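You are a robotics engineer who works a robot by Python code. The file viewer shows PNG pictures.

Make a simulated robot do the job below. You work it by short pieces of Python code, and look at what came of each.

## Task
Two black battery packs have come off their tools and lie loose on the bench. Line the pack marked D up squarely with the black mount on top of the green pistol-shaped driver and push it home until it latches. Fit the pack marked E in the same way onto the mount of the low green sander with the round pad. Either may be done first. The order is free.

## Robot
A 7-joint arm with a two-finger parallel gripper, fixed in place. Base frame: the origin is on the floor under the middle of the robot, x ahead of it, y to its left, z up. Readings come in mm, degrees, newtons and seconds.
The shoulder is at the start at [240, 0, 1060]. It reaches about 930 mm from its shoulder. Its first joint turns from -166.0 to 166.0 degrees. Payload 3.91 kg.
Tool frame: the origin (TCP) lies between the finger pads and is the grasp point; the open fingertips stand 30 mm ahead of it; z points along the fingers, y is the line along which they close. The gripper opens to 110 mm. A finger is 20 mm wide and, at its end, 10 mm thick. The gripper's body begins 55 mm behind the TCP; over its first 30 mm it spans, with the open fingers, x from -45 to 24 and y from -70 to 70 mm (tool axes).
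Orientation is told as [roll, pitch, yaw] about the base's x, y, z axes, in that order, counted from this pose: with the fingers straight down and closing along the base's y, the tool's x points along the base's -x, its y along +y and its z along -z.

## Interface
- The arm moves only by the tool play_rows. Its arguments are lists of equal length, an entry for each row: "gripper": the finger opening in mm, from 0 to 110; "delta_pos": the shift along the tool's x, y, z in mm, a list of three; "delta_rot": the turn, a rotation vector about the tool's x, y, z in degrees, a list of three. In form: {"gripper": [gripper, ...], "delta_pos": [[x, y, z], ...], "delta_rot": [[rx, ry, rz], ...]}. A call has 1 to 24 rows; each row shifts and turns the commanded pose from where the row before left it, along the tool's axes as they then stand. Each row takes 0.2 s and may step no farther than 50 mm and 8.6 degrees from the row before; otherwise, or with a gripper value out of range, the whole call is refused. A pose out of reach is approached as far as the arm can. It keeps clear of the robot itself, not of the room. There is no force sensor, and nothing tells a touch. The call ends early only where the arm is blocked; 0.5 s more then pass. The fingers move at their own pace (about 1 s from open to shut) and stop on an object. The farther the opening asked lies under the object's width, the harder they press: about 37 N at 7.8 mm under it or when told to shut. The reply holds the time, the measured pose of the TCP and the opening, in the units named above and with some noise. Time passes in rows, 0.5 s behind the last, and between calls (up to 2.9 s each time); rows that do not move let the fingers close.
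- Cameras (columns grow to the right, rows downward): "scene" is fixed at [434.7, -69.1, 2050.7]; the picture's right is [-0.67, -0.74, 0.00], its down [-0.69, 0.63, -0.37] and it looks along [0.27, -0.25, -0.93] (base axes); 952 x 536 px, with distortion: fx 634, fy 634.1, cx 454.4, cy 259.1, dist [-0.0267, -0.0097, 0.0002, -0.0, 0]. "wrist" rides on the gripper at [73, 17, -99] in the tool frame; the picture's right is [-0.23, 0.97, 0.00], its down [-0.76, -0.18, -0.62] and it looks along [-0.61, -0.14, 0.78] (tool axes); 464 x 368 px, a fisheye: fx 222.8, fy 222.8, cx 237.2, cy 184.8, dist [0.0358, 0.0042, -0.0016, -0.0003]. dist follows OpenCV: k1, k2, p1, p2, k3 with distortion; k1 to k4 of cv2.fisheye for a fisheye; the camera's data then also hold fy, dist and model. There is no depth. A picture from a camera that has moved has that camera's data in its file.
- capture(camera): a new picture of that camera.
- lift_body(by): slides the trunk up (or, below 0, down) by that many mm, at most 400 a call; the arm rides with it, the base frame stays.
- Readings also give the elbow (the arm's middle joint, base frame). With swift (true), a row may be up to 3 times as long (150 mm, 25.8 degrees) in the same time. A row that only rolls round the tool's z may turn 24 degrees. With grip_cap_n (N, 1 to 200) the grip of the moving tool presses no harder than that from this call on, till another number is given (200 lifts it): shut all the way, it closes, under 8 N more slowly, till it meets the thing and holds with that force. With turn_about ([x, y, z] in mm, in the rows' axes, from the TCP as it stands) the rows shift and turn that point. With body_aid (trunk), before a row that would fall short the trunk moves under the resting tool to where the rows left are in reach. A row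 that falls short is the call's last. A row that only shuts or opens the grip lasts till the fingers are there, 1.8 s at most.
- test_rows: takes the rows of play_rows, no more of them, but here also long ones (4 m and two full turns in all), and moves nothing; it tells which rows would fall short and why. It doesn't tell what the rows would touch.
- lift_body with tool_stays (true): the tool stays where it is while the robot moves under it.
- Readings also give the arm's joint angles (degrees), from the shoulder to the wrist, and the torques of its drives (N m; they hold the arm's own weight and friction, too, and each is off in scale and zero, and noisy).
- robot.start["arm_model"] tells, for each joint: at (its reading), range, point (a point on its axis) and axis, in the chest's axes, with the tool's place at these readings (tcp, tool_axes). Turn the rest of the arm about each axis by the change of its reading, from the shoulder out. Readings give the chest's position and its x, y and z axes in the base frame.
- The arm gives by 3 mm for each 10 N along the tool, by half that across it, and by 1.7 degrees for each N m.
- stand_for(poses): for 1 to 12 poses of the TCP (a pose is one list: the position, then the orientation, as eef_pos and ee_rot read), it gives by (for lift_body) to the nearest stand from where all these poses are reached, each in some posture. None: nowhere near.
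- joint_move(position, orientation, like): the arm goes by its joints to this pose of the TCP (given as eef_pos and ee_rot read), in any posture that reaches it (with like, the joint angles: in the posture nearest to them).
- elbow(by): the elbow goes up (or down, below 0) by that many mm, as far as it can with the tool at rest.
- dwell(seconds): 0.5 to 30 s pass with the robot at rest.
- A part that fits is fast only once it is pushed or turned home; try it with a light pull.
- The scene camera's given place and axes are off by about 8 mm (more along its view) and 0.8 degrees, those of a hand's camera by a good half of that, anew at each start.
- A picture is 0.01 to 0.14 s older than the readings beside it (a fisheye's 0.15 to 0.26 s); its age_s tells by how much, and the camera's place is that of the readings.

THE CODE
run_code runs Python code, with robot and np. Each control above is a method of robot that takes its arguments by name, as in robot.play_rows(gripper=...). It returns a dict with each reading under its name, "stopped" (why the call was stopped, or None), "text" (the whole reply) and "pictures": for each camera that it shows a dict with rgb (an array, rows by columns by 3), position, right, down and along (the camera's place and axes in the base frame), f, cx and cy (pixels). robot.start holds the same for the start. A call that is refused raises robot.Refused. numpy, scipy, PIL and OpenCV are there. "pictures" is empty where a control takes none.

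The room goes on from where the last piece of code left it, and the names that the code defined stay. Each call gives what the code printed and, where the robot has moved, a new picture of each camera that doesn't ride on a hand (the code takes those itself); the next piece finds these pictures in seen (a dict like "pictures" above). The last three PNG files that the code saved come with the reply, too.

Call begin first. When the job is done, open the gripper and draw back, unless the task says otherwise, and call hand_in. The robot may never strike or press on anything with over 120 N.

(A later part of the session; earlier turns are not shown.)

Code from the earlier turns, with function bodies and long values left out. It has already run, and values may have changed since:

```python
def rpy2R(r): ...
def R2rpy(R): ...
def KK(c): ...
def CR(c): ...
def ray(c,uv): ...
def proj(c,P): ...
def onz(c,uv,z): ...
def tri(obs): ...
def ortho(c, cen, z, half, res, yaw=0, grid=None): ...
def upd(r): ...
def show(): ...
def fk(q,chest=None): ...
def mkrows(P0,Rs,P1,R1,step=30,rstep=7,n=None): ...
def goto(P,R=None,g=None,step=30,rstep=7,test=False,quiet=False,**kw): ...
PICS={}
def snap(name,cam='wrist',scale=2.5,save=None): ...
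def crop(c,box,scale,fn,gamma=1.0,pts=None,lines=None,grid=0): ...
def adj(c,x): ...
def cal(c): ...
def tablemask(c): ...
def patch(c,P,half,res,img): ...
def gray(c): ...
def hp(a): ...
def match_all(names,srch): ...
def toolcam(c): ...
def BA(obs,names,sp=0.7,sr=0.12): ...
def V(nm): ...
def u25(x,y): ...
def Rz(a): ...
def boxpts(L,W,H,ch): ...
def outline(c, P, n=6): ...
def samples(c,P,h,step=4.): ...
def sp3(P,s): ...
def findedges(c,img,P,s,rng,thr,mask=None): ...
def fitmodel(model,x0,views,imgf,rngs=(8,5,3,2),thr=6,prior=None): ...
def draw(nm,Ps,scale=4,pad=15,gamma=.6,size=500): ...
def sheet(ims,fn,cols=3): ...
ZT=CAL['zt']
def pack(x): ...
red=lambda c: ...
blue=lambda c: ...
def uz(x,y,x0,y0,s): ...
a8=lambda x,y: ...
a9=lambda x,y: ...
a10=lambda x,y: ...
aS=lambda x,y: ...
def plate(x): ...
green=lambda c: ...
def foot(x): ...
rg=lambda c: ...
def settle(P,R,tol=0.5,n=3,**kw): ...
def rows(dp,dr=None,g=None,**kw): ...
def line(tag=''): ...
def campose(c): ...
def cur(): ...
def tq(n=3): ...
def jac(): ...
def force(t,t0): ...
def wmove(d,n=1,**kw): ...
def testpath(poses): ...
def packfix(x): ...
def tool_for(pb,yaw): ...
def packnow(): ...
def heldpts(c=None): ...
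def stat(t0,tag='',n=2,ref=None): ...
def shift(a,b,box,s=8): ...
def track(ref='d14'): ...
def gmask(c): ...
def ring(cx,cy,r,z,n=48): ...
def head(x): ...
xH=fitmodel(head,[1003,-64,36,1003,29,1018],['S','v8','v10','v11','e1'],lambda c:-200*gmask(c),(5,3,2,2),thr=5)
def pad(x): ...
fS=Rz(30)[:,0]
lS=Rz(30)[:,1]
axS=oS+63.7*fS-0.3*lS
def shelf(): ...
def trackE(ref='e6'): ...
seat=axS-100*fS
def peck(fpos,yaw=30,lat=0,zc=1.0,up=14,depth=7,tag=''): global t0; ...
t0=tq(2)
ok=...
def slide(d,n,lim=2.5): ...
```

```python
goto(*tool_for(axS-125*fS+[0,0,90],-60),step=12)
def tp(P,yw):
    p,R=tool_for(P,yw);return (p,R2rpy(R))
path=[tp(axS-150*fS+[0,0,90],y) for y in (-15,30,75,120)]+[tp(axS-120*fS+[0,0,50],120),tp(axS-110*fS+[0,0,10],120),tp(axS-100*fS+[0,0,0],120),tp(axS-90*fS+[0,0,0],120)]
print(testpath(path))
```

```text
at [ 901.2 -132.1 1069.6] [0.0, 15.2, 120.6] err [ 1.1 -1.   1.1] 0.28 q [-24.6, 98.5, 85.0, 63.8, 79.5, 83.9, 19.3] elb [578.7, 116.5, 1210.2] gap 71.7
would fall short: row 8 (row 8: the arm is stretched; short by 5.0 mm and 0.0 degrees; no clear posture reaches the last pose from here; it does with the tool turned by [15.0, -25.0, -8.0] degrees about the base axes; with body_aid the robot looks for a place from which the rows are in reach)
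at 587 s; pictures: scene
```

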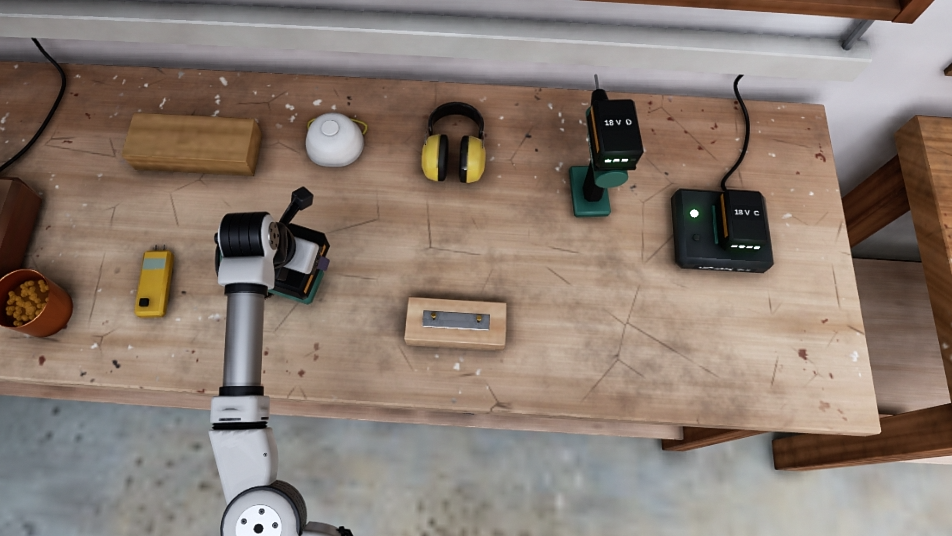

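```python
def setdown(cE,yaw):
    global t0,seat
    seat=cE
    goto(*tool_for(cE+[0,0,12],yaw),step=12);t0=tq(2)
    goto(*tool_for(cE+[0,0,3.5],yaw),step=3)
    for i in range(7):
        wmove([0,0,-1.2]);f=stat(t0,str(i))
        if f[2]>3: break
    pE=packnow()[0]
    rows([[0,0,0]],g=90);rows([[0,0,0]],g=110);upd(robot.dwell(seconds=0.5))
    p,R=cur();goto(p+[0,0,115],R,step=15)
    return pE
goto(*tool_for([830,-150,1035],-10),step=20,rstep=6)
goto(*tool_for([777,-145,1035],45),step=20,rstep=6)
pE=setdown(np.array([777,-145,ZT]),45)
for yw in (165,105,45): goto([775,-148,1050],[0,15,yw],rstep=7.5)
fE=Rz(225)[:,0];gE=np.r_[pE[:2],ZT]+4*fE+[0,0,37];oE=[0,15,45]
goto(gE+[0,0,60],oE,step=15)
upd(robot.dwell(seconds=0.5));snap('e18')
xe=fitmodel(packfix,[pE[0],pE[1],45,0],['e18'],red,(5,3,2),thr=4)
sheet([draw('e18',[packfix(xe)],size=700)],'a.png',1)
```

```text
at [ 835.8 -150.8 1069.3] [-0.3, 15.3, 169.9] err [-0.4  0.4 -0.7] 0.41 q [-29.9, 105.7, 90.2, 87.0, 85.8, 80.5, -48.1] elb [557.5, 144.2, 1252.6] gap 71.7
at [ 781.5 -140.6 1068.1] [-0.1, 15.2, -134.6] err [-0.1  0.1 -1.9] 0.09 q [-28.4, 109.2, 91.8, 93.1, 85.2, 92.4, -109.4] elb [555.9, 129.3, 1272.2] gap 71.7
at [ 781.1 -140.2  944.9] [-0.1, 15.2, -134.7] err [-0.5  0.5 -0.6] 0.09 q [-27.3, 100.7, 101.4, 96.1, 94.5, 83.7, -114.2] elb [570.6, 133.2, 1215.2] gap 71.7
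at [ 782.2 -141.3  936.6] [-0.1, 15.1, -134.7] err [ 0.6 -0.7 -0.4] 0.08 q [-26.9, 100.0, 102.1, 95.6, 95.1, 83.2, -114.3] elb [573.0, 129.6, 1207.0] gap 71.7
0 pack f/l/z [-0.  -1.1  2.6] rpy [ 0.  0. 45.] F f/l/z [ 0.3 -0.6 -0.2] M [0.11, 0.02, 0.03] gap 71.7
1 pack f/l/z [ 0.1 -0.2  1.6] rpy [ 0.  0. 45.] F f/l/z [ 0.3 -0.9  0.1] M [0.18, 0.04, 0.05] gap 71.7
2 pack f/l/z [-0.  -1.1  1. ] rpy [-0.   0.  44.9] F f/l/z [ 0.1 -1.2  1.9] M [0.18, 0.04, 0.04] gap 71.7
3 pack f/l/z [-0.6  0.   0.3] rpy [-0.  0. 45.] F f/l/z [ 0.3 -0.8  4.6] M [0.39, 0.11, 0.11] gap 71.7
at [ 781.8 -143.2 1047.4] [0.0, 15.1, -134.7] err [ 0.4 -1.7 -0.5] 0.02 q [-28.1, 107.4, 93.0, 93.9, 87.0, 91.2, -110.4] elb [560.8, 130.4, 1259.5] gap 109.8
at [ 775.8 -146.4 1049.2] [-0.1, 15.0, 165.0] err [ 0.8  1.6 -0.8] 0.13 q [-36.5, 103.1, 87.1, 101.4, 88.3, 80.8, -51.2] elb [539.2, 180.6, 1238.8] gap 109.8
at [ 774.7 -148.6 1050.1] [-0.1, 15.0, 105.0] err [-0.3 -0.6  0.1] 0.09 q [-37.3, 96.0, 81.9, 95.0, 79.1, 83.2, 16.4] elb [549.0, 187.1, 1196.7] gap 109.8
at [ 774.8 -148.5 1050.3] [0.4, 15.5, 45.0] err [-0.2 -0.5  0.3] 0.59 q [-29.6, 93.0, 79.6, 81.3, 73.0, 98.7, 80.4] elb [566.9, 147.9, 1180.2] gap 109.8
at [ 773.7 -147.2  995.8] [-0.2, 14.9, 45.0] err [0.  0.9 0.3] 0.18 q [-30.9, 89.0, 83.1, 83.9, 76.9, 94.4, 80.8] elb [566.3, 154.8, 1149.8] gap 109.8
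[775.0, -145.7, 45.1, 1.0] med 0.01 [146]
at 615 s; pictures: scene, a.png
```

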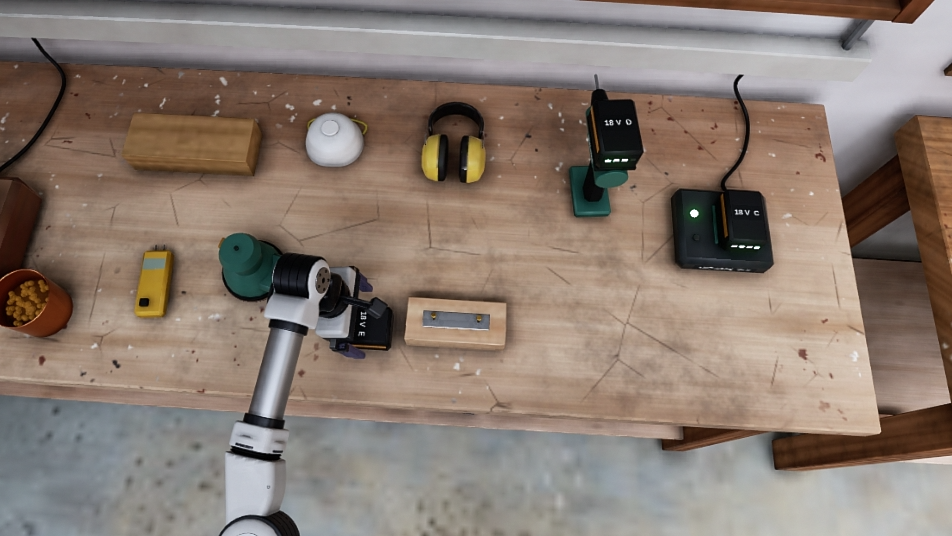

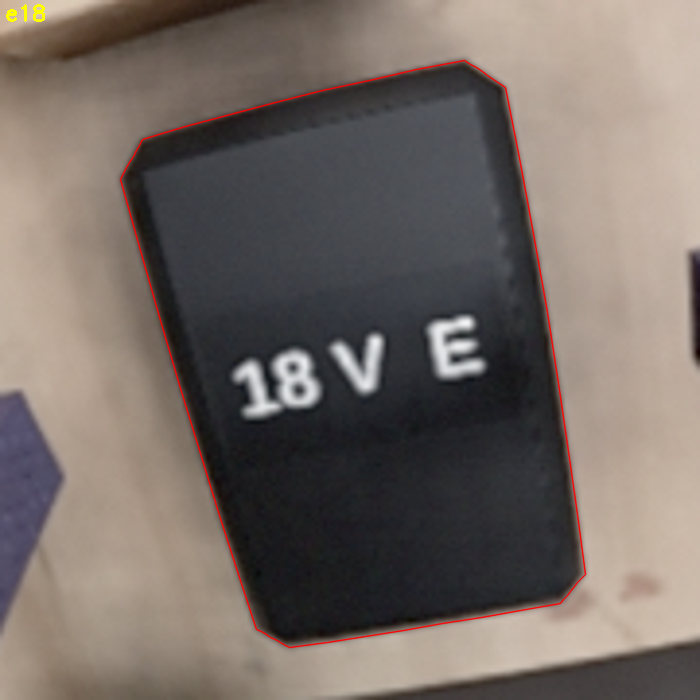

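```python
gE=np.array([775.6,-145.5,ZT])-28*fE+[0,0,41.5]
goto(gE+[0,0,55],oE,step=12)
goto(gE+[0,0,15],oE,step=12);t0=tq(2)
goto(gE+[0,0,0.5],oE,step=5);print(force(tq(2),t0))
rows([[0,0,0]],g=0);upd(robot.dwell(seconds=0.5));line('closed')
snap('e19');pg,Rg=cur();pc=campose(PICS['e19'])[0];print(pg,pc,R2rpy(Rg))
xe=fitmodel(packfix,[775.6,-145.5,45,0.8],['e19'],red,(6,4,3,2),thr=4)
HP=Rg.T@(np.array([xe[0],xe[1],ZT+0.7])-pc);HR=Rg.T@Rz(225);print(HP)
goto(pg+[0,0,135],oE,step=15);upd(robot.dwell(seconds=0.5));c=snap('e20')
print(shift(PICS['e19'],c,(185,100,285,170)))
sheet([draw('e19',[packfix(xe)],size=700),draw('e20',[heldpts(c)],size=700)],'a.png',2)
```

```text
at [ 795.4 -124.8  994.1] [-0.2, 15.0, 44.9] err [ 0.   0.9 -0.9] 0.21 q [-31.1, 89.1, 83.2, 79.2, 77.2, 95.3, 85.5] elb [569.1, 154.5, 1153.5] gap 109.8
at [ 794.1 -126.1  954.9] [-0.2, 14.9, 44.9] err [-1.3 -0.4 -0.1] 0.18 q [-31.3, 86.2, 85.7, 79.7, 79.6, 92.5, 86.1] elb [563.9, 157.2, 1133.9] gap 109.8
at [ 797.  -125.8  940.4] [-0.2, 14.9, 44.9] err [ 1.6 -0.1 -0.2] 0.24 q [-31.1, 85.2, 86.6, 79.0, 80.5, 91.4, 86.8] elb [569.1, 156.9, 1130.0] gap 109.8
[ 0.2  0.3 -0.3 -0.   0.1 -0. ]
closed 622.0 [797.2, -125.6, 940.1] [-0.2, 14.9, 44.9] [-31.1, 85.2, 86.6, 79.0, 80.5, 91.5, 86.8] [ 796.9 -125.5  939.6] [0.19, 19.04, -9.24, 1.95, -0.4, -0.2, 0.18] 72.2
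[ 796.9 -125.6  940.3] [ 796.7 -124.7  940.6] [-0.2 14.9 45. ]
[776.1, -145.6, 45.1, 0.8] med 0.02 [181]
[17.7 -0.1 47.6]
at [ 796.  -126.8 1076.3] [-0.1, 14.9, 45.0] err [-0.9 -1.2  0.9] 0.15 q [-29.4, 95.5, 78.7, 75.8, 72.1, 101.1, 84.7] elb [566.7, 144.2, 1196.2] gap 72.2
(-0.01, -0.01)
at 625 s; pictures: scene, a.png
```

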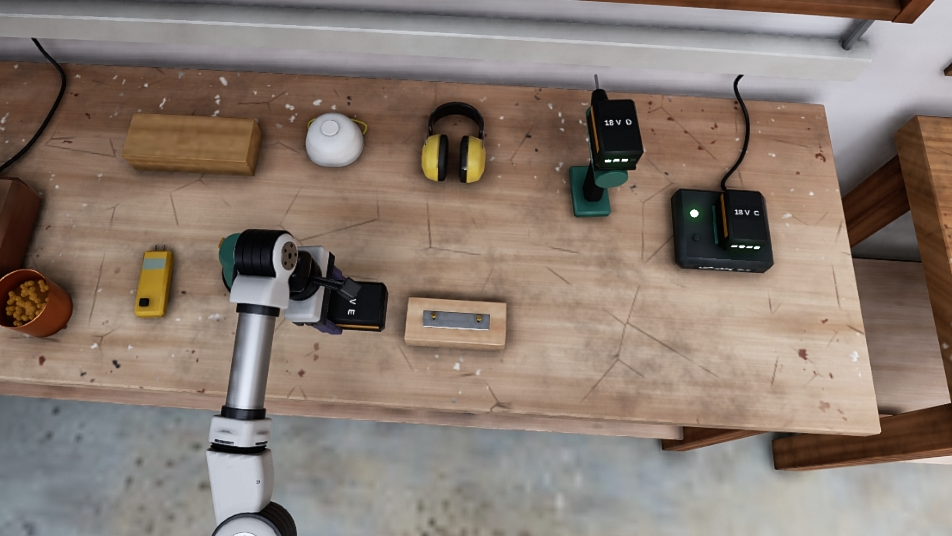

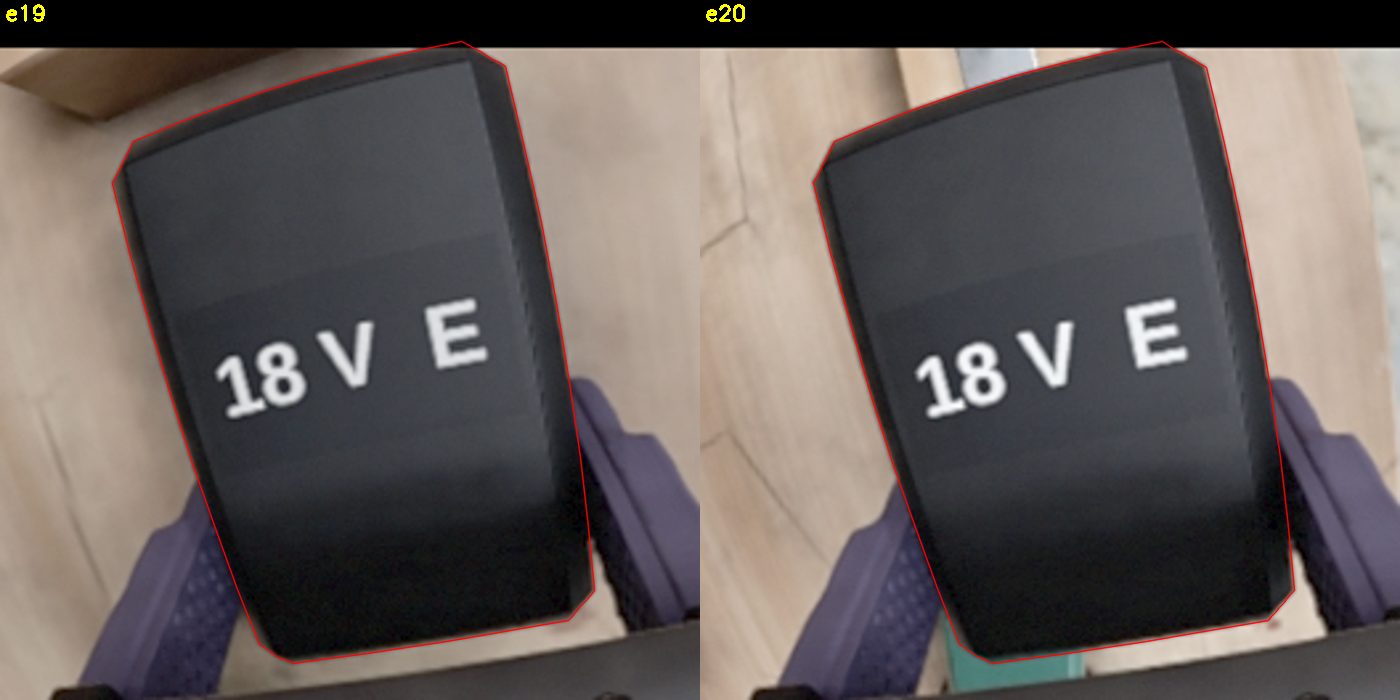

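```python
goto(*tool_for([830,-150,1035],265),step=20,rstep=6)
goto(*tool_for(axS-112*fS+[0,0,90],300),step=15,rstep=6)
goto(*tool_for(axS-108*fS+[0,0,50],300),step=8)
t0=tq(2);ok=True
for z,fp in ((34,-104),(22,-100),(14,-100)):
    goto(*tool_for(axS+fp*fS+[0,0,z],-60),step=4,quiet=True);f=stat(t0,str(z),2,axS)
    if np.linalg.norm(f[:3])>3: ok=False;break
if ok: print(peck(-100,-60,lat=0.5,depth=5))
c=snap('e21');snap('s21','scene')
sheet([draw('e21',[heldpts(c),head(xH)],size=800,pad=20),draw('s21',[heldpts(c),head(xH),shelf()],size=800,pad=40)],'a.png',2)
```

```text
at [ 832.5 -117.8 1078.3] [0.1, 14.8, 85.2] err [0.2 2.9 1.9] 0.35 q [-31.7, 95.6, 79.3, 75.8, 75.7, 92.0, 48.4] elb [561.7, 158.1, 1195.6] gap 72.2
at [ 893.2  -94.2 1075.2] [-0.2, 15.1, 119.9] err [-0.2 -0.4  0.3] 0.24 q [-29.6, 97.5, 82.8, 67.5, 80.5, 85.3, 21.2] elb [564.9, 145.9, 1209.3] gap 72.2
at [ 896.3  -92.6 1034.8] [-0.2, 14.8, 119.9] err [-0.6 -0.7 -0.1] 0.08 q [-29.9, 94.5, 84.9, 68.2, 82.4, 82.5, 21.5] elb [569.7, 146.8, 1192.6] gap 72.2
34 pack f/l/z [-104.    -0.1   33.8] rpy [ -0.    0.1 -60. ] F f/l/z [ 0.8 -0.5 -0.2] M [0.07, 0.13, -0.02] gap 72.2
22 pack f/l/z [-100.1    0.8   21.8] rpy [ -0.    0.1 -60.1] F f/l/z [ 1.1 -0.6 -0.1] M [0.07, 0.2, -0.05] gap 72.2
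14 pack f/l/z [-99.1  -0.   14.3] rpy [  0.    0.1 -60. ] F f/l/z [ 0.9 -0.5  0.3] M [0.08, 0.16, -0.02] gap 72.2
-100 near pack f/l/z [-99.2   0.4   3.2] rpy [  0.    0.1 -60. ] F f/l/z [-0.1 -0.3 -0.8] M [-0.01, -0.02, 0.0] gap 72.2
-100 push pack f/l/z [-99.6   0.6   2.3] rpy [  0.1  -0.1 -60.1] F f/l/z [ 0.3 -0.6 10.9] M [0.14, -0.03, -0.06] gap 72.2
-100 pull pack f/l/z [-100.3    0.8    5.8] rpy [ -0.    0.  -59.9] F f/l/z [ 0.3 -0.2  0.2] M [0.04, 0.06, -0.03] gap 72.2
False
at 645 s; pictures: scene, a.png
```

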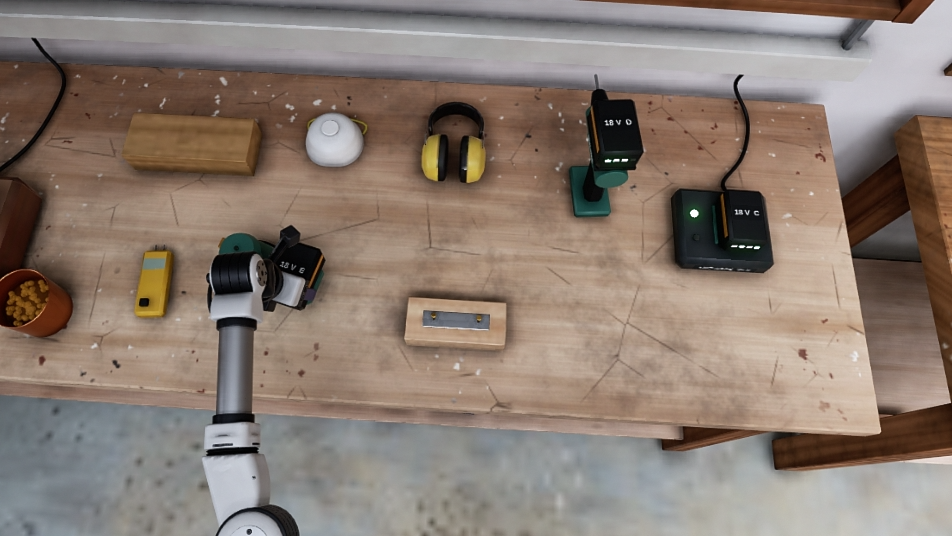

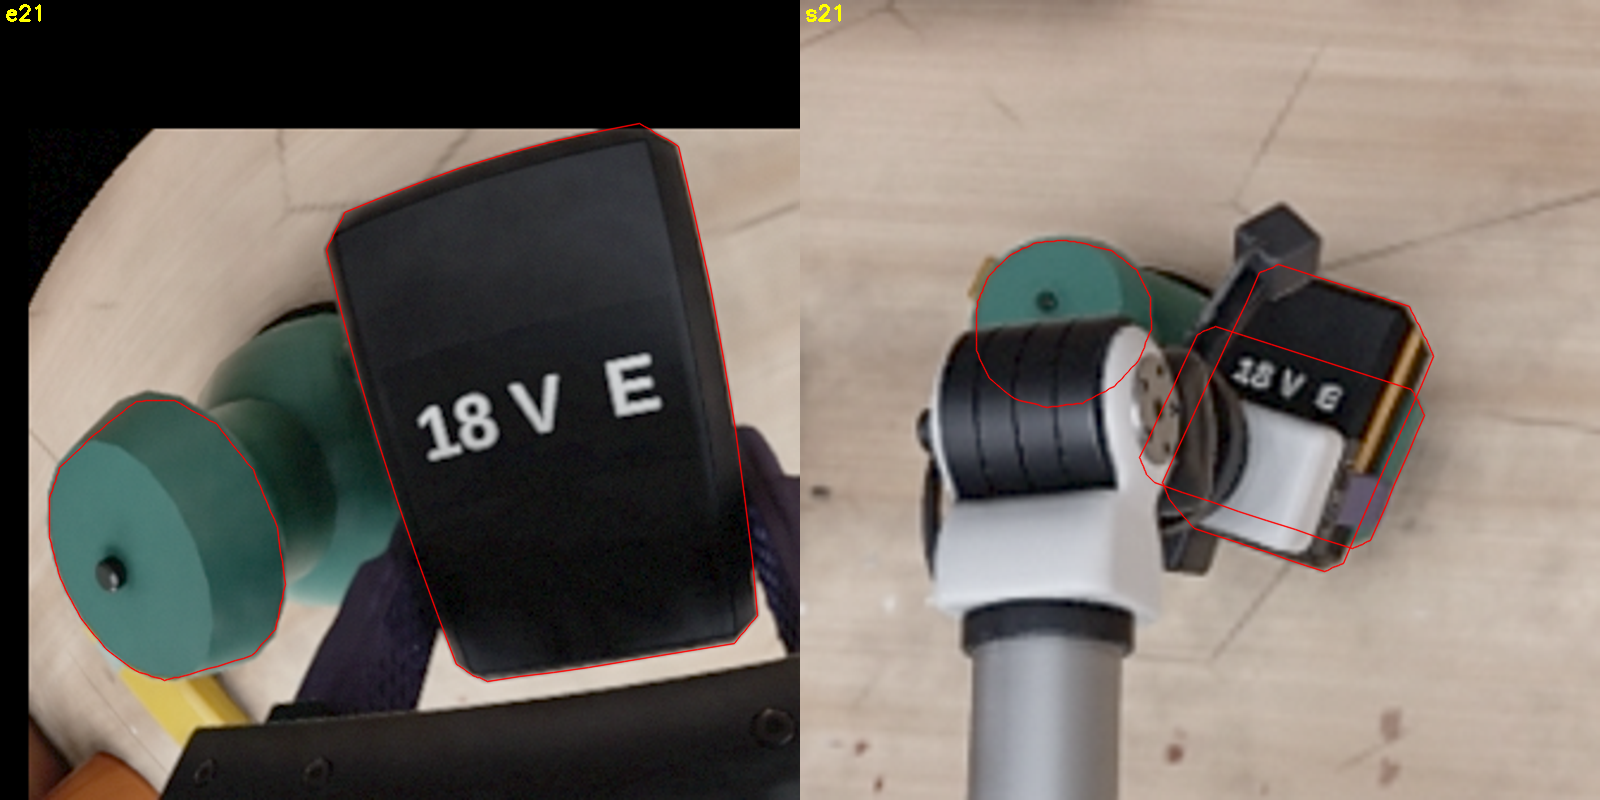

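```python
wmove([0,0,-4.0],3);stat(t0,'down',2,axS)
print(slide(1.5*fS,16,2.2))
snap('e22',save='a.png');
```

```text
down pack f/l/z [-100.7   -0.5    2.5] rpy [  0.  -0. -60.] F f/l/z [-0.  -0.5  1.4] M [0.05, -0.06, 0.0] gap 72.2
slide pack f/l/z [-98.6   0.5   2.2] rpy [ -0.   -0.  -59.9] F f/l/z [-0.2  0.   2.1] M [0.05, -0.0, 0.02] gap 72.2
slide pack f/l/z [-97.8   0.6   2.2] rpy [ -0.1  -0.1 -60. ] F f/l/z [ 0.1 -0.3  1.5] M [0.03, 0.14, -0.09] gap 72.2
slide pack f/l/z [-96.    1.5   1.6] rpy [ -0.   -0.  -59.9] F f/l/z [-0.4  0.1  1.5] M [-0.05, -0.01, -0.03] gap 72.2
slide pack f/l/z [-93.8   0.9   2.1] rpy [  0.   -0.  -59.9] F f/l/z [ 1.  -0.3  1.8] M [-0.05, 0.18, -0.08] gap 72.2
slide pack f/l/z [-93.    1.4   2. ] rpy [ -0.1  -0.  -59.9] F f/l/z [-0.2 -0.3  1.6] M [0.01, -0.06, 0.02] gap 72.2
slide pack f/l/z [-91.    0.1   2.2] rpy [  0.   -0.1 -60. ] F f/l/z [-0.  -0.5  1.5] M [0.03, 0.01, -0.03] gap 72.2
slide pack f/l/z [-89.    0.5   2.5] rpy [ -0.1  -0.  -59.9] F f/l/z [ 0.4 -0.3  1.5] M [0.0, 0.2, -0.1] gap 72.2
slide pack f/l/z [-88.4   0.9   3.1] rpy [ -0.1  -0.1 -59.9] F f/l/z [ 0.2 -0.1  1.5] M [-0.03, 0.14, -0.07] gap 72.2
slide pack f/l/z [-87.5   1.1   2.2] rpy [ -0.  -0. -60.] F f/l/z [ 0.2 -0.4  1.3] M [0.0, 0.09, -0.06] gap 72.2
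slide pack f/l/z [-85.2   1.3   2.7] rpy [ -0.   -0.  -59.9] F f/l/z [-0.1 -0.4  1.2] M [-0.02, 0.02, -0.03] gap 72.2
slide pack f/l/z [-83.9   1.6   2.8] rpy [ -0.   -0.1 -60. ] F f/l/z [-0.  -0.3  1.2] M [-0.09, -0.0, -0.04] gap 72.2
slide pack f/l/z [-82.    0.3   2.8] rpy [ -0.   -0.1 -59.9] F f/l/z [ 0.5 -0.4  1.3] M [-0.02, 0.08, -0.04] gap 72.2
slide pack f/l/z [-80.7   1.2   2.9] rpy [ -0.   -0.1 -60. ] F f/l/z [-0.5 -0.4  0.9] M [0.01, 0.05, -0.06] gap 72.2
slide pack f/l/z [-80.9   0.1   3. ] rpy [ -0.2  -0.3 -60. ] F f/l/z [-5.9  1.1  1.5] M [0.13, 0.12, -0.09] gap 72.2
True
at 669 s; pictures: scene, a.png
```

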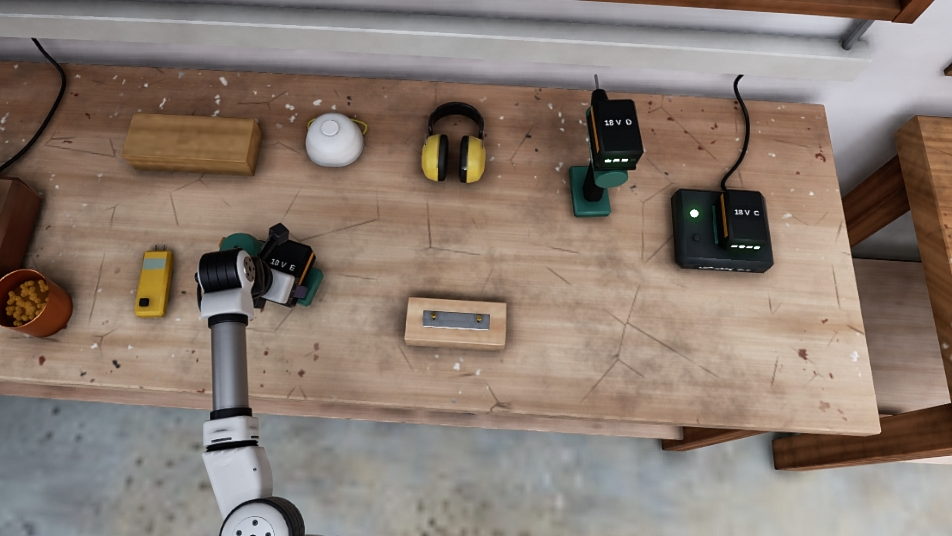

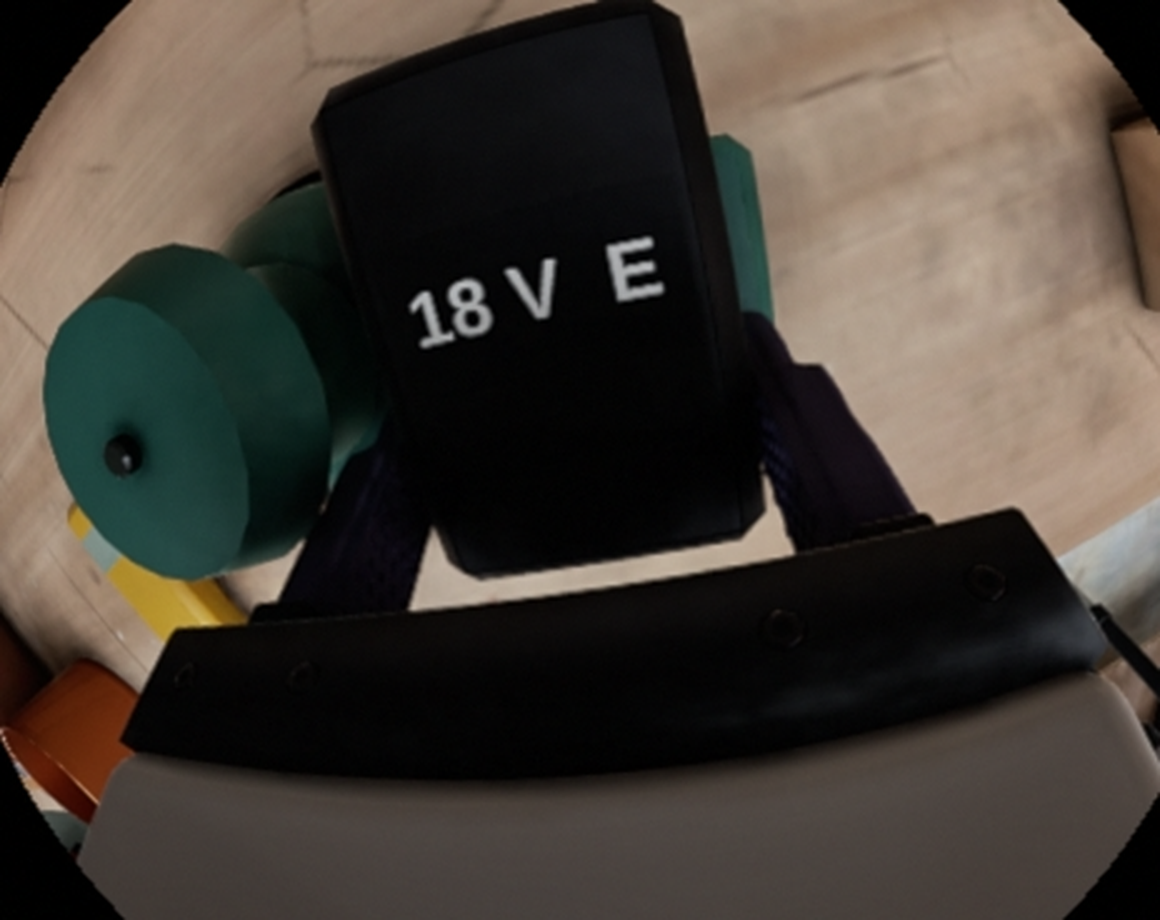

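```python
wmove(-3*fS,2);stat(t0,'back',2,axS)
wmove([0,0,-7],4);stat(t0,'push',2,axS)
wmove([0,0,11],5);f=stat(t0,'pull',2,axS)
if f[2]>-2.5:
    wmove([0,0,-4],3);stat(t0,'down',2,axS)
    wmove(-16*fS,8);f=stat(t0,'back',2,axS)
    print(slide(-2.5*fS,10,3.0))
    wmove([0,0,4],2);stat(t0,'pull',2,axS)
```

```text
back pack f/l/z [-81.6   0.    2.3] rpy [ -0.   -0.3 -59.8] F f/l/z [ 1.  -0.7  1.4] M [0.05, 0.16, -0.06] gap 72.2
push pack f/l/z [-81.9  -0.1   1.6] rpy [  0.1  -0.4 -59.7] F f/l/z [ 0.8 -0.4 13.7] M [0.06, -0.0, 0.01] gap 72.2
pull pack f/l/z [-82.    0.8   4.9] rpy [  0.   -0.3 -59.7] F f/l/z [ 0.2  0.  -0.6] M [-0.05, 0.04, -0.03] gap 72.2
down pack f/l/z [-82.   -0.6   2.1] rpy [ -0.   -0.3 -59.8] F f/l/z [ 0.5 -0.4  1.2] M [-0.03, 0.02, -0.02] gap 72.2
back pack f/l/z [-98.7   1.1   2.2] rpy [ -0.   -0.3 -59.8] F f/l/z [ 1.2 -0.6  4.8] M [0.05, -0.02, 0.0] gap 72.2
slide pack f/l/z [-101.     0.5    2.1] rpy [ -0.   -0.3 -59.8] F f/l/z [-0.3 -0.1  2.5] M [0.09, -0.01, -0.01] gap 72.2
slide pack f/l/z [-103.2   -0.5    2.4] rpy [ -0.   -0.3 -59.8] F f/l/z [ 0.8 -0.3  1.7] M [0.04, 0.07, -0.04] gap 72.2
slide pack f/l/z [-105.1    0.2    2.3] rpy [ -0.   -0.2 -59.7] F f/l/z [-1.   0.4  2.5] M [0.08, -0.06, 0.04] gap 72.2
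slide pack f/l/z [-107.3    0.5    2.1] rpy [ -0.   -0.3 -59.8] F f/l/z [ 0.9 -0.3  4.5] M [0.02, -0.02, -0.01] gap 72.2
slide pack f/l/z [-110.6    0.9    2.3] rpy [ -0.   -0.3 -59.7] F f/l/z [1.4 0.1 5. ] M [0.05, 0.01, -0.01] gap 72.2
slide pack f/l/z [-112.4   -0.2    2.4] rpy [ -0.   -0.3 -59.7] F f/l/z [ 0.3 -0.   5.2] M [0.0, -0.07, 0.0] gap 72.2
slide pack f/l/z [-115.5    0.3    2.3] rpy [  0.   -0.3 -59.8] F f/l/z [0.8 0.  5.3] M [0.09, -0.02, 0.01] gap 72.2
slide pack f/l/z [-117.5   -0.6    2.5] rpy [ -0.   -0.3 -59.7] F f/l/z [ 0.2 -0.1  2.8] M [0.13, -0.01, -0.02] gap 72.2
slide pack f/l/z [-120.2    0.5    2.2] rpy [  0.   -0.3 -59.7] F f/l/z [ 0.6 -0.4  5.2] M [0.09, -0.01, -0.02] gap 72.2
slide pack f/l/z [-123.     0.     1.9] rpy [ -0.   -0.3 -59.7] F f/l/z [ 0.1 -0.   3.1] M [0.13, -0.03, -0.02] gap 72.2
False
pull pack f/l/z [-123.3   -0.1    5. ] rpy [ -0.   -0.3 -59.8] F f/l/z [-0.5  0.1  0.8] M [0.06, -0.06, -0.02] gap 72.2
at 696 s; pictures: scene
```

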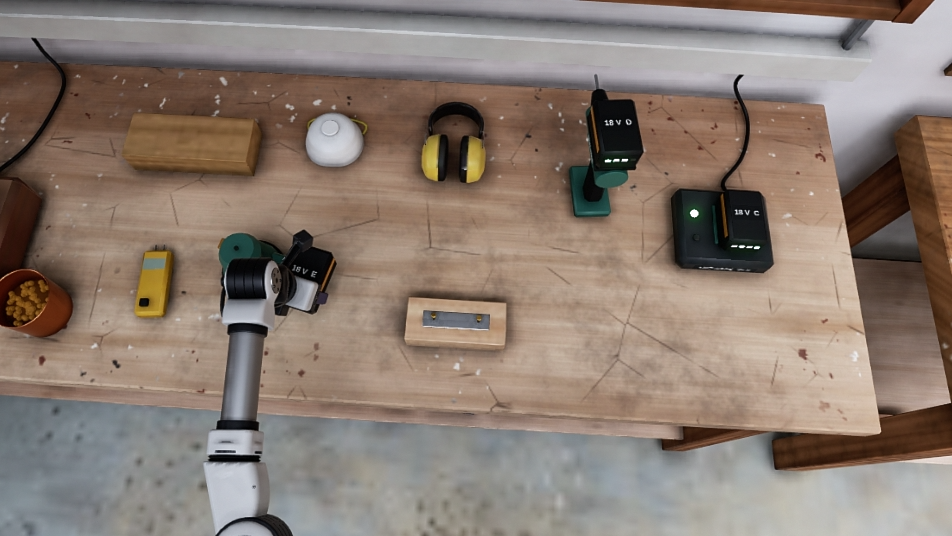

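```python
goto(*tool_for(axS-135*fS+[0,0,90],-60),step=12)
for yw in (-15,30): goto(*tool_for(axS-135*fS+[0,0,90],yw),rstep=6)
goto(*tool_for(axS-108*fS+[0,0,16],30),step=8)
c=snap('e23');snap('s23','scene')
sheet([draw('e23',[heldpts(c),head(xH)],size=800,pad=20),draw('s23',[heldpts(c),head(xH),shelf()],size=800,pad=40)],'a.png',2)
for fp in (-107,-110,-113,-116,-119,-122,-125,-128):
    if peck(fp,30,lat=0.7,zc=2,depth=5): print('CAUGHT');break
```

```text
at [ 873.8 -106.3 1076.2] [-0.1, 14.7, 120.2] err [ 0.3 -0.9  1.2] 0.3 q [-31.1, 98.1, 83.1, 73.0, 80.1, 84.8, 16.8] elb [562.4, 154.5, 1213.8] gap 72.2
at [ 861.1 -123.  1073.4] [-0.2, 14.7, 164.8] err [ 1.1  0.3 -1.5] 0.2 q [-30.7, 103.2, 88.5, 81.4, 86.0, 81.5, -36.5] elb [559.3, 148.5, 1243.4] gap 72.2
at [ 862.5 -144.4 1075.7] [0.0, 15.0, -149.8] err [-0.7  1.1  0.7] 0.26 q [-22.0, 107.0, 94.4, 75.8, 87.4, 88.2, -83.4] elb [570.5, 98.8, 1258.7] gap 72.2
at [ 885.9 -132.7 1000.2] [-0.2, 15.0, -150.1] err [-0.6 -0.7 -0.7] 0.18 q [-21.0, 101.2, 98.3, 72.6, 91.8, 83.4, -81.6] elb [583.8, 93.6, 1219.6] gap 72.2
-107 near pack f/l/z [-106.5    1.     2.9] rpy [ 0.1  0.  30. ] F f/l/z [-0.2  0.3  0.8] M [0.02, 0.02, -0.02] gap 72.2
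-107 push pack f/l/z [-107.7    2.9   -0.1] rpy [ 0.  -0.6 30. ] F f/l/z [-0.8  0.2 11.3] M [0.07, -0.26, 0.08] gap 72.2
-107 pull pack f/l/z [-107.3    1.9    4.6] rpy [ 0.  0. 30.] F f/l/z [-0.1 -0.3  0.4] M [0.04, 0.01, 0.02] gap 72.2
-110 near pack f/l/z [-109.6   -0.8    4.1] rpy [ 0.  -0.  29.9] F f/l/z [ 0.4  0.1 -0.7] M [-0.03, 0.03, -0.05] gap 72.2
-110 push pack f/l/z [-109.9    0.    -0.7] rpy [-0.  -0.2 29.9] F f/l/z [-0.2  0.2  8.9] M [0.02, -0.07, 0.03] gap 72.2
-110 pull pack f/l/z [-108.7   -0.4    5.8] rpy [ 0.  0. 30.] F f/l/z [ 0.4 -0.6 -0.1] M [0.1, 0.07, 0.05] gap 72.2
-113 near pack f/l/z [-112.5    1.9    2.5] rpy [ 0.1  0.  29.9] F f/l/z [ 0.5 -0.7 -0.9] M [0.1, 0.03, 0.09] gap 72.2
-113 push pack f/l/z [-112.7    2.    -0.3] rpy [-0.  -0.5 30.1] F f/l/z [ 1.5 -0.7  8.8] M [0.12, -0.18, 0.1] gap 72.2
-113 pull pack f/l/z [-112.4    2.2    5. ] rpy [ 0.   0.  29.9] F f/l/z [-0.  -0.2  0.2] M [0.05, 0.02, 0.01] gap 72.2
-116 near pack f/l/z [-117.     1.2    4.4] rpy [ 0.   0.3 30.4] F f/l/z [ 0.4 -0.5 -0.1] M [0.06, 0.04, 0.03] gap 72.2
-116 push pack f/l/z [-116.2    0.5    0.3] rpy [-0.1 -0.3 30.4] F f/l/z [ 1.2 -0.1  8.4] M [0.0, -0.32, 0.01] gap 72.2
-116 pull pack f/l/z [-116.8    1.1    5.8] rpy [ 0.1  0.3 30.4] F f/l/z [-0.  -0.1  0.1] M [0.0, -0.01, 0.01] gap 72.2
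-119 near pack f/l/z [-118.7    0.5    4.8] rpy [ 0.1 -0.4 30.1] F f/l/z [-0.1 -0.1  0.4] M [-0.0, -0.0, -0.02] gap 72.2
-119 push pack f/l/z [-116.9    2.     0.6] rpy [-0.1 -0.7 30.1] F f/l/z [ 1.4 -0.4  7.1] M [-0.0, -0.16, 0.04] gap 72.2
-119 pull pack f/l/z [-119.2    2.9    7. ] rpy [ 0.1 -0.3 30.1] F f/l/z [0.  0.3 0.1] M [-0.05, 0.02, -0.05] gap 72.2
-122 near pack f/l/z [-123.     0.5    5.4] rpy [ 0.1 -0.3 30.1] F f/l/z [ 0.2 -0.4 -0.6] M [0.03, -0.01, 0.03] gap 72.2
-122 push pack f/l/z [-124.    -0.2    0.3] rpy [-0.1 -0.5 29.8] F f/l/z [ 0.7 -0.8  7.2] M [0.18, 0.07, 0.06] gap 72.2
-122 pull pack f/l/z [-122.6    0.8    5.8] rpy [-0.  -0.1 29.9] F f/l/z [ 0.2 -0.3 -0.6] M [0.03, 0.01, 0.04] gap 72.2
-125 near pack f/l/z [-124.8   -0.2    4.9] rpy [ 0.  -0.1 29.9] F f/l/z [-0.3 -0.2 -0.2] M [0.04, -0.05, 0.01] gap 72.2
-125 push pack f/l/z [-126.1   -0.6    1.6] rpy [-0.1 -0.3 29.9] F f/l/z [-0.1  0.1  7.3] M [0.11, -0.3, 0.01] gap 72.2
-125 pull pack f/l/z [-124.8    0.2    6.9] rpy [-0.2  0.1 29.9] F f/l/z [ 0.2 -0.7 -0.4] M [0.15, 0.01, 0.04] gap 72.2
-128 near pack f/l/z [-127.5    0.6    2.9] rpy [ 0.  -0.  29.9] F f/l/z [ 0.1 -0.2  0.2] M [0.02, 0.03, -0.01] gap 72.2
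-128 push pack f/l/z [-127.1    1.5    0.6] rpy [-0.1 -0.4 29.8] F f/l/z [ 1.2 -1.8  6.7] M [0.29, -0.07, 0.01] gap 72.2
-128 pull pack f/l/z [-127.1    1.4    5.8] rpy [-0.  -0.1 29.9] F f/l/z [ 0.2 -0.3  0.3] M [0.08, 0.05, -0.0] gap 72.2
at 772 s; pictures: scene, a.png
```

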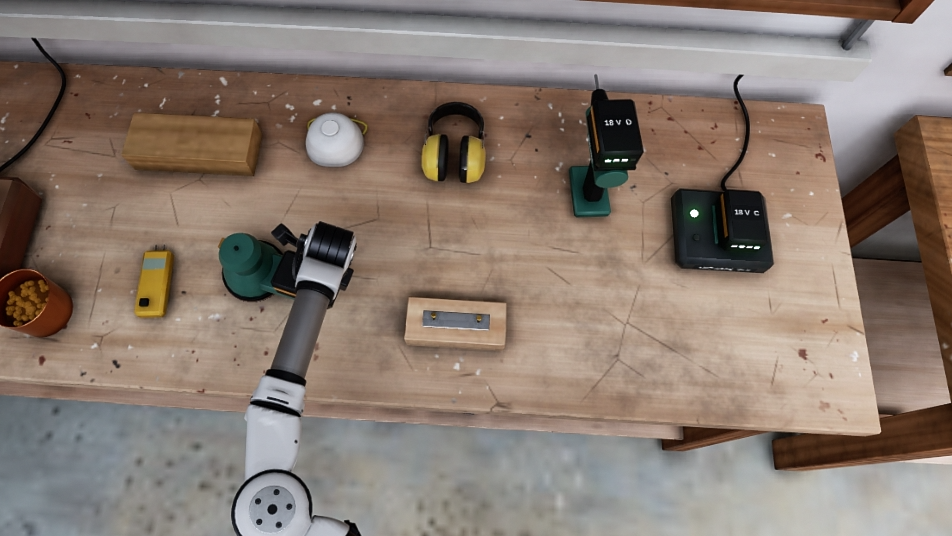

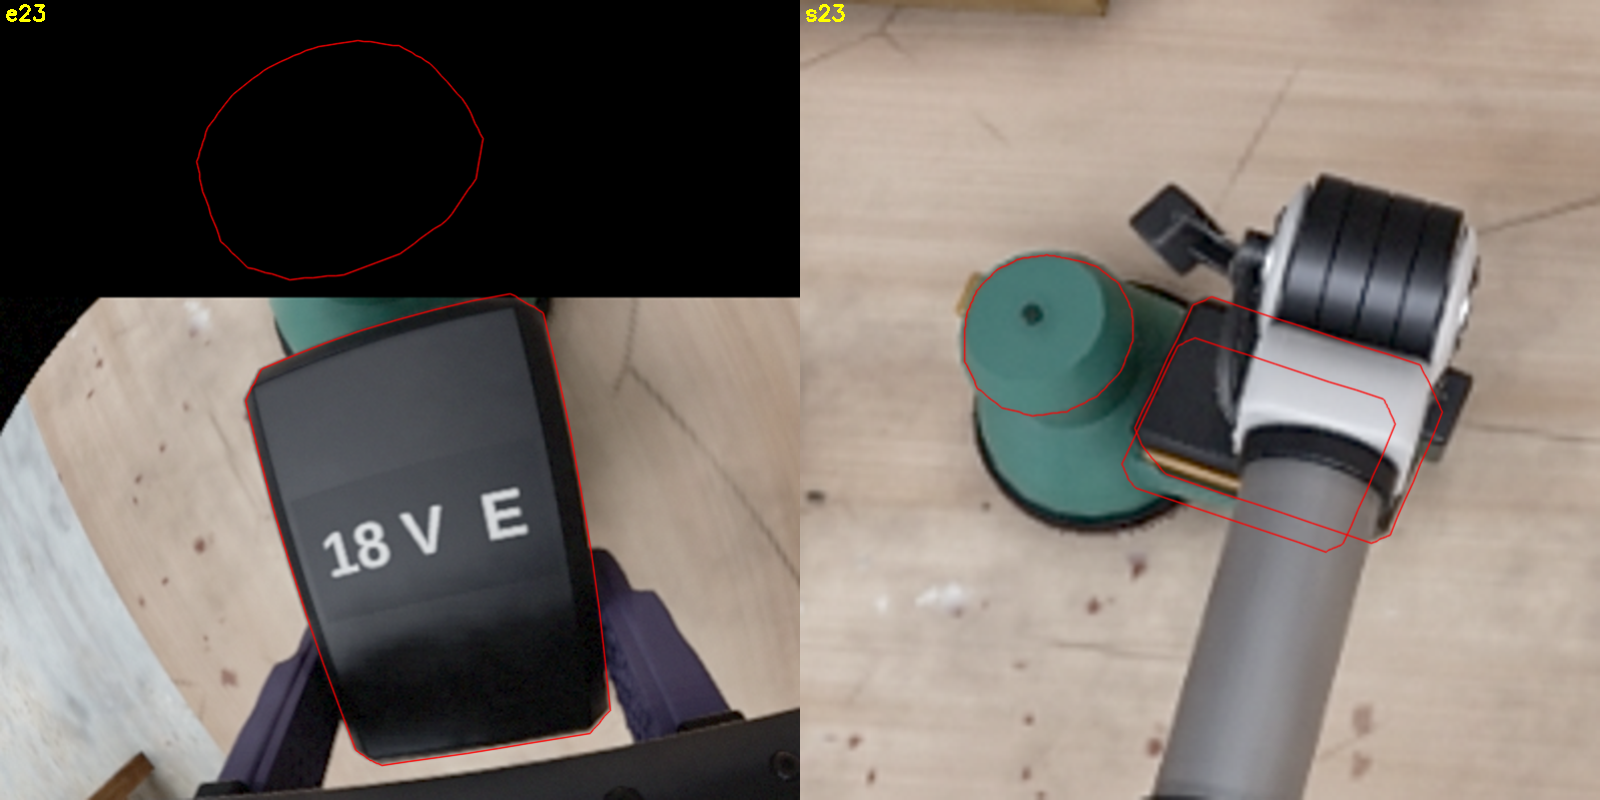

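```python
wmove([0,0,25],4)
goto(*tool_for(axS-98*fS+0.5*lS+[0,0,30],30),step=6,quiet=True);t0=tq(3);stat(t0,'free',1,axS)
for i in range(6):
    wmove(1.0*fS);f=stat(t0,'fwd',2,axS)
    if f[:3]@fS<-1.2 or (packnow()[0]-axS)@fS>-93.3: break
for i in range(18):
    wmove([0,0,-2]);f=stat(t0,'down',2,axS)
    if f[:3]@fS<-2.5 and f[2]<2: wmove(-0.7*fS)
    if np.linalg.norm(f[:3])>7: break
snap('s24','scene');c=snap('e24')
sheet([draw('e24',[heldpts(c),head(xH)],size=800,pad=20),draw('s24',[heldpts(c),head(xH),shelf()],size=800,pad=40)],'a.png',2)
```

```text
free pack f/l/z [-98.2   0.1  30. ] rpy [ 0.  -0.1 29.9] F f/l/z [-0.  -0.4  0. ] M [0.1, 0.01, -0.01] gap 72.2
fwd pack f/l/z [-96.8   0.3  30.6] rpy [ 0.  -0.1 29.9] F f/l/z [-0.1 -0.2 -0.2] M [0.05, -0.03, 0.02] gap 72.2
fwd pack f/l/z [-95.3   1.   30.2] rpy [ 0.  -0.1 29.9] F f/l/z [ 0.2 -0.6  0.2] M [0.13, 0.03, 0.03] gap 72.2
fwd pack f/l/z [-94.8   0.5  30.7] rpy [ 0.  -0.1 29.9] F f/l/z [-0.1 -0.4 -0.1] M [0.05, -0.03, 0.04] gap 72.2
fwd pack f/l/z [-94.    0.7  29.7] rpy [ 0.  -0.1 29.9] F f/l/z [ 0.1 -0.4 -0.2] M [0.08, -0.01, 0.02] gap 72.2
fwd pack f/l/z [-93.1   0.7  29.5] rpy [ 0.  -0.  29.9] F f/l/z [ 0.2 -0.5 -0.1] M [0.07, 0.03, 0.04] gap 72.2
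down pack f/l/z [-92.5   1.7  28.2] rpy [ 0.  -0.1 29.9] F f/l/z [ 0.4 -0.9 -0.5] M [0.18, 0.1, 0.03] gap 72.2
down pack f/l/z [-92.5   0.8  26.9] rpy [ 0.1 -0.1 29.9] F f/l/z [-1.5 -1.1  0.4] M [0.23, 0.1, 0.05] gap 72.2
down pack f/l/z [-93.4   0.5  24.1] rpy [ 0.  -0.1 30. ] F f/l/z [-0.8 -1.1 -0.1] M [0.22, 0.05, 0.1] gap 72.2
down pack f/l/z [-92.7  -0.   22.3] rpy [ 0.  -0.1 29.9] F f/l/z [-1.9  0.5  0.7] M [-0.03, 0.01, 0.04] gap 72.2
down pack f/l/z [-92.9   0.7  20. ] rpy [ 0.  -0.1 29.9] F f/l/z [-0.5 -1.  -0.1] M [0.23, 0.12, 0.04] gap 72.2
down pack f/l/z [-92.6   0.9  18.5] rpy [-0.  -0.1 29.9] F f/l/z [-1.8  0.7  1.2] M [-0.06, 0.06, 0.01] gap 72.2
down pack f/l/z [-93.3   0.7  16.1] rpy [ 0.  -0.1 29.9] F f/l/z [-1.3 -0.   0.6] M [0.07, 0.07, 0.0] gap 72.2
down pack f/l/z [-92.8   1.7  15.4] rpy [ 0.  -0.3 29.9] F f/l/z [-3.7 -0.3  1.1] M [0.11, 0.02, 0.08] gap 72.2
down pack f/l/z [-93.2   1.2  12.2] rpy [ 0.  -0.1 29.9] F f/l/z [-0.6 -1.2  0.2] M [0.29, 0.12, 0.05] gap 72.2
down pack f/l/z [-92.6   1.8  10.3] rpy [ 0.1 -0.1 29.8] F f/l/z [-0.2 -0.3 -0.1] M [0.06, -0.04, 0.05] gap 72.2
down pack f/l/z [-92.5   1.8   8.9] rpy [ 0.  -0.1 29.9] F f/l/z [ 0.4 -1.8 -0.3] M [0.38, 0.16, 0.1] gap 72.2
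down pack f/l/z [-92.7   1.9   7.4] rpy [-0.  -0.3 29.9] F f/l/z [-0.7 -0.6  1.9] M [0.08, 0.01, 0.03] gap 72.2
down pack f/l/z [-92.9   1.8   7.6] rpy [-0.  -0.7 29.9] F f/l/z [-1.5 -1.   4.3] M [0.2, -0.12, 0.07] gap 72.2
down pack f/l/z [-93.1   1.8   6. ] rpy [-0.1 -0.9 29.8] F f/l/z [-3.9 -0.6  7.5] M [0.13, -0.28, 0.03] gap 72.2
at 806 s; pictures: scene, a.png
```

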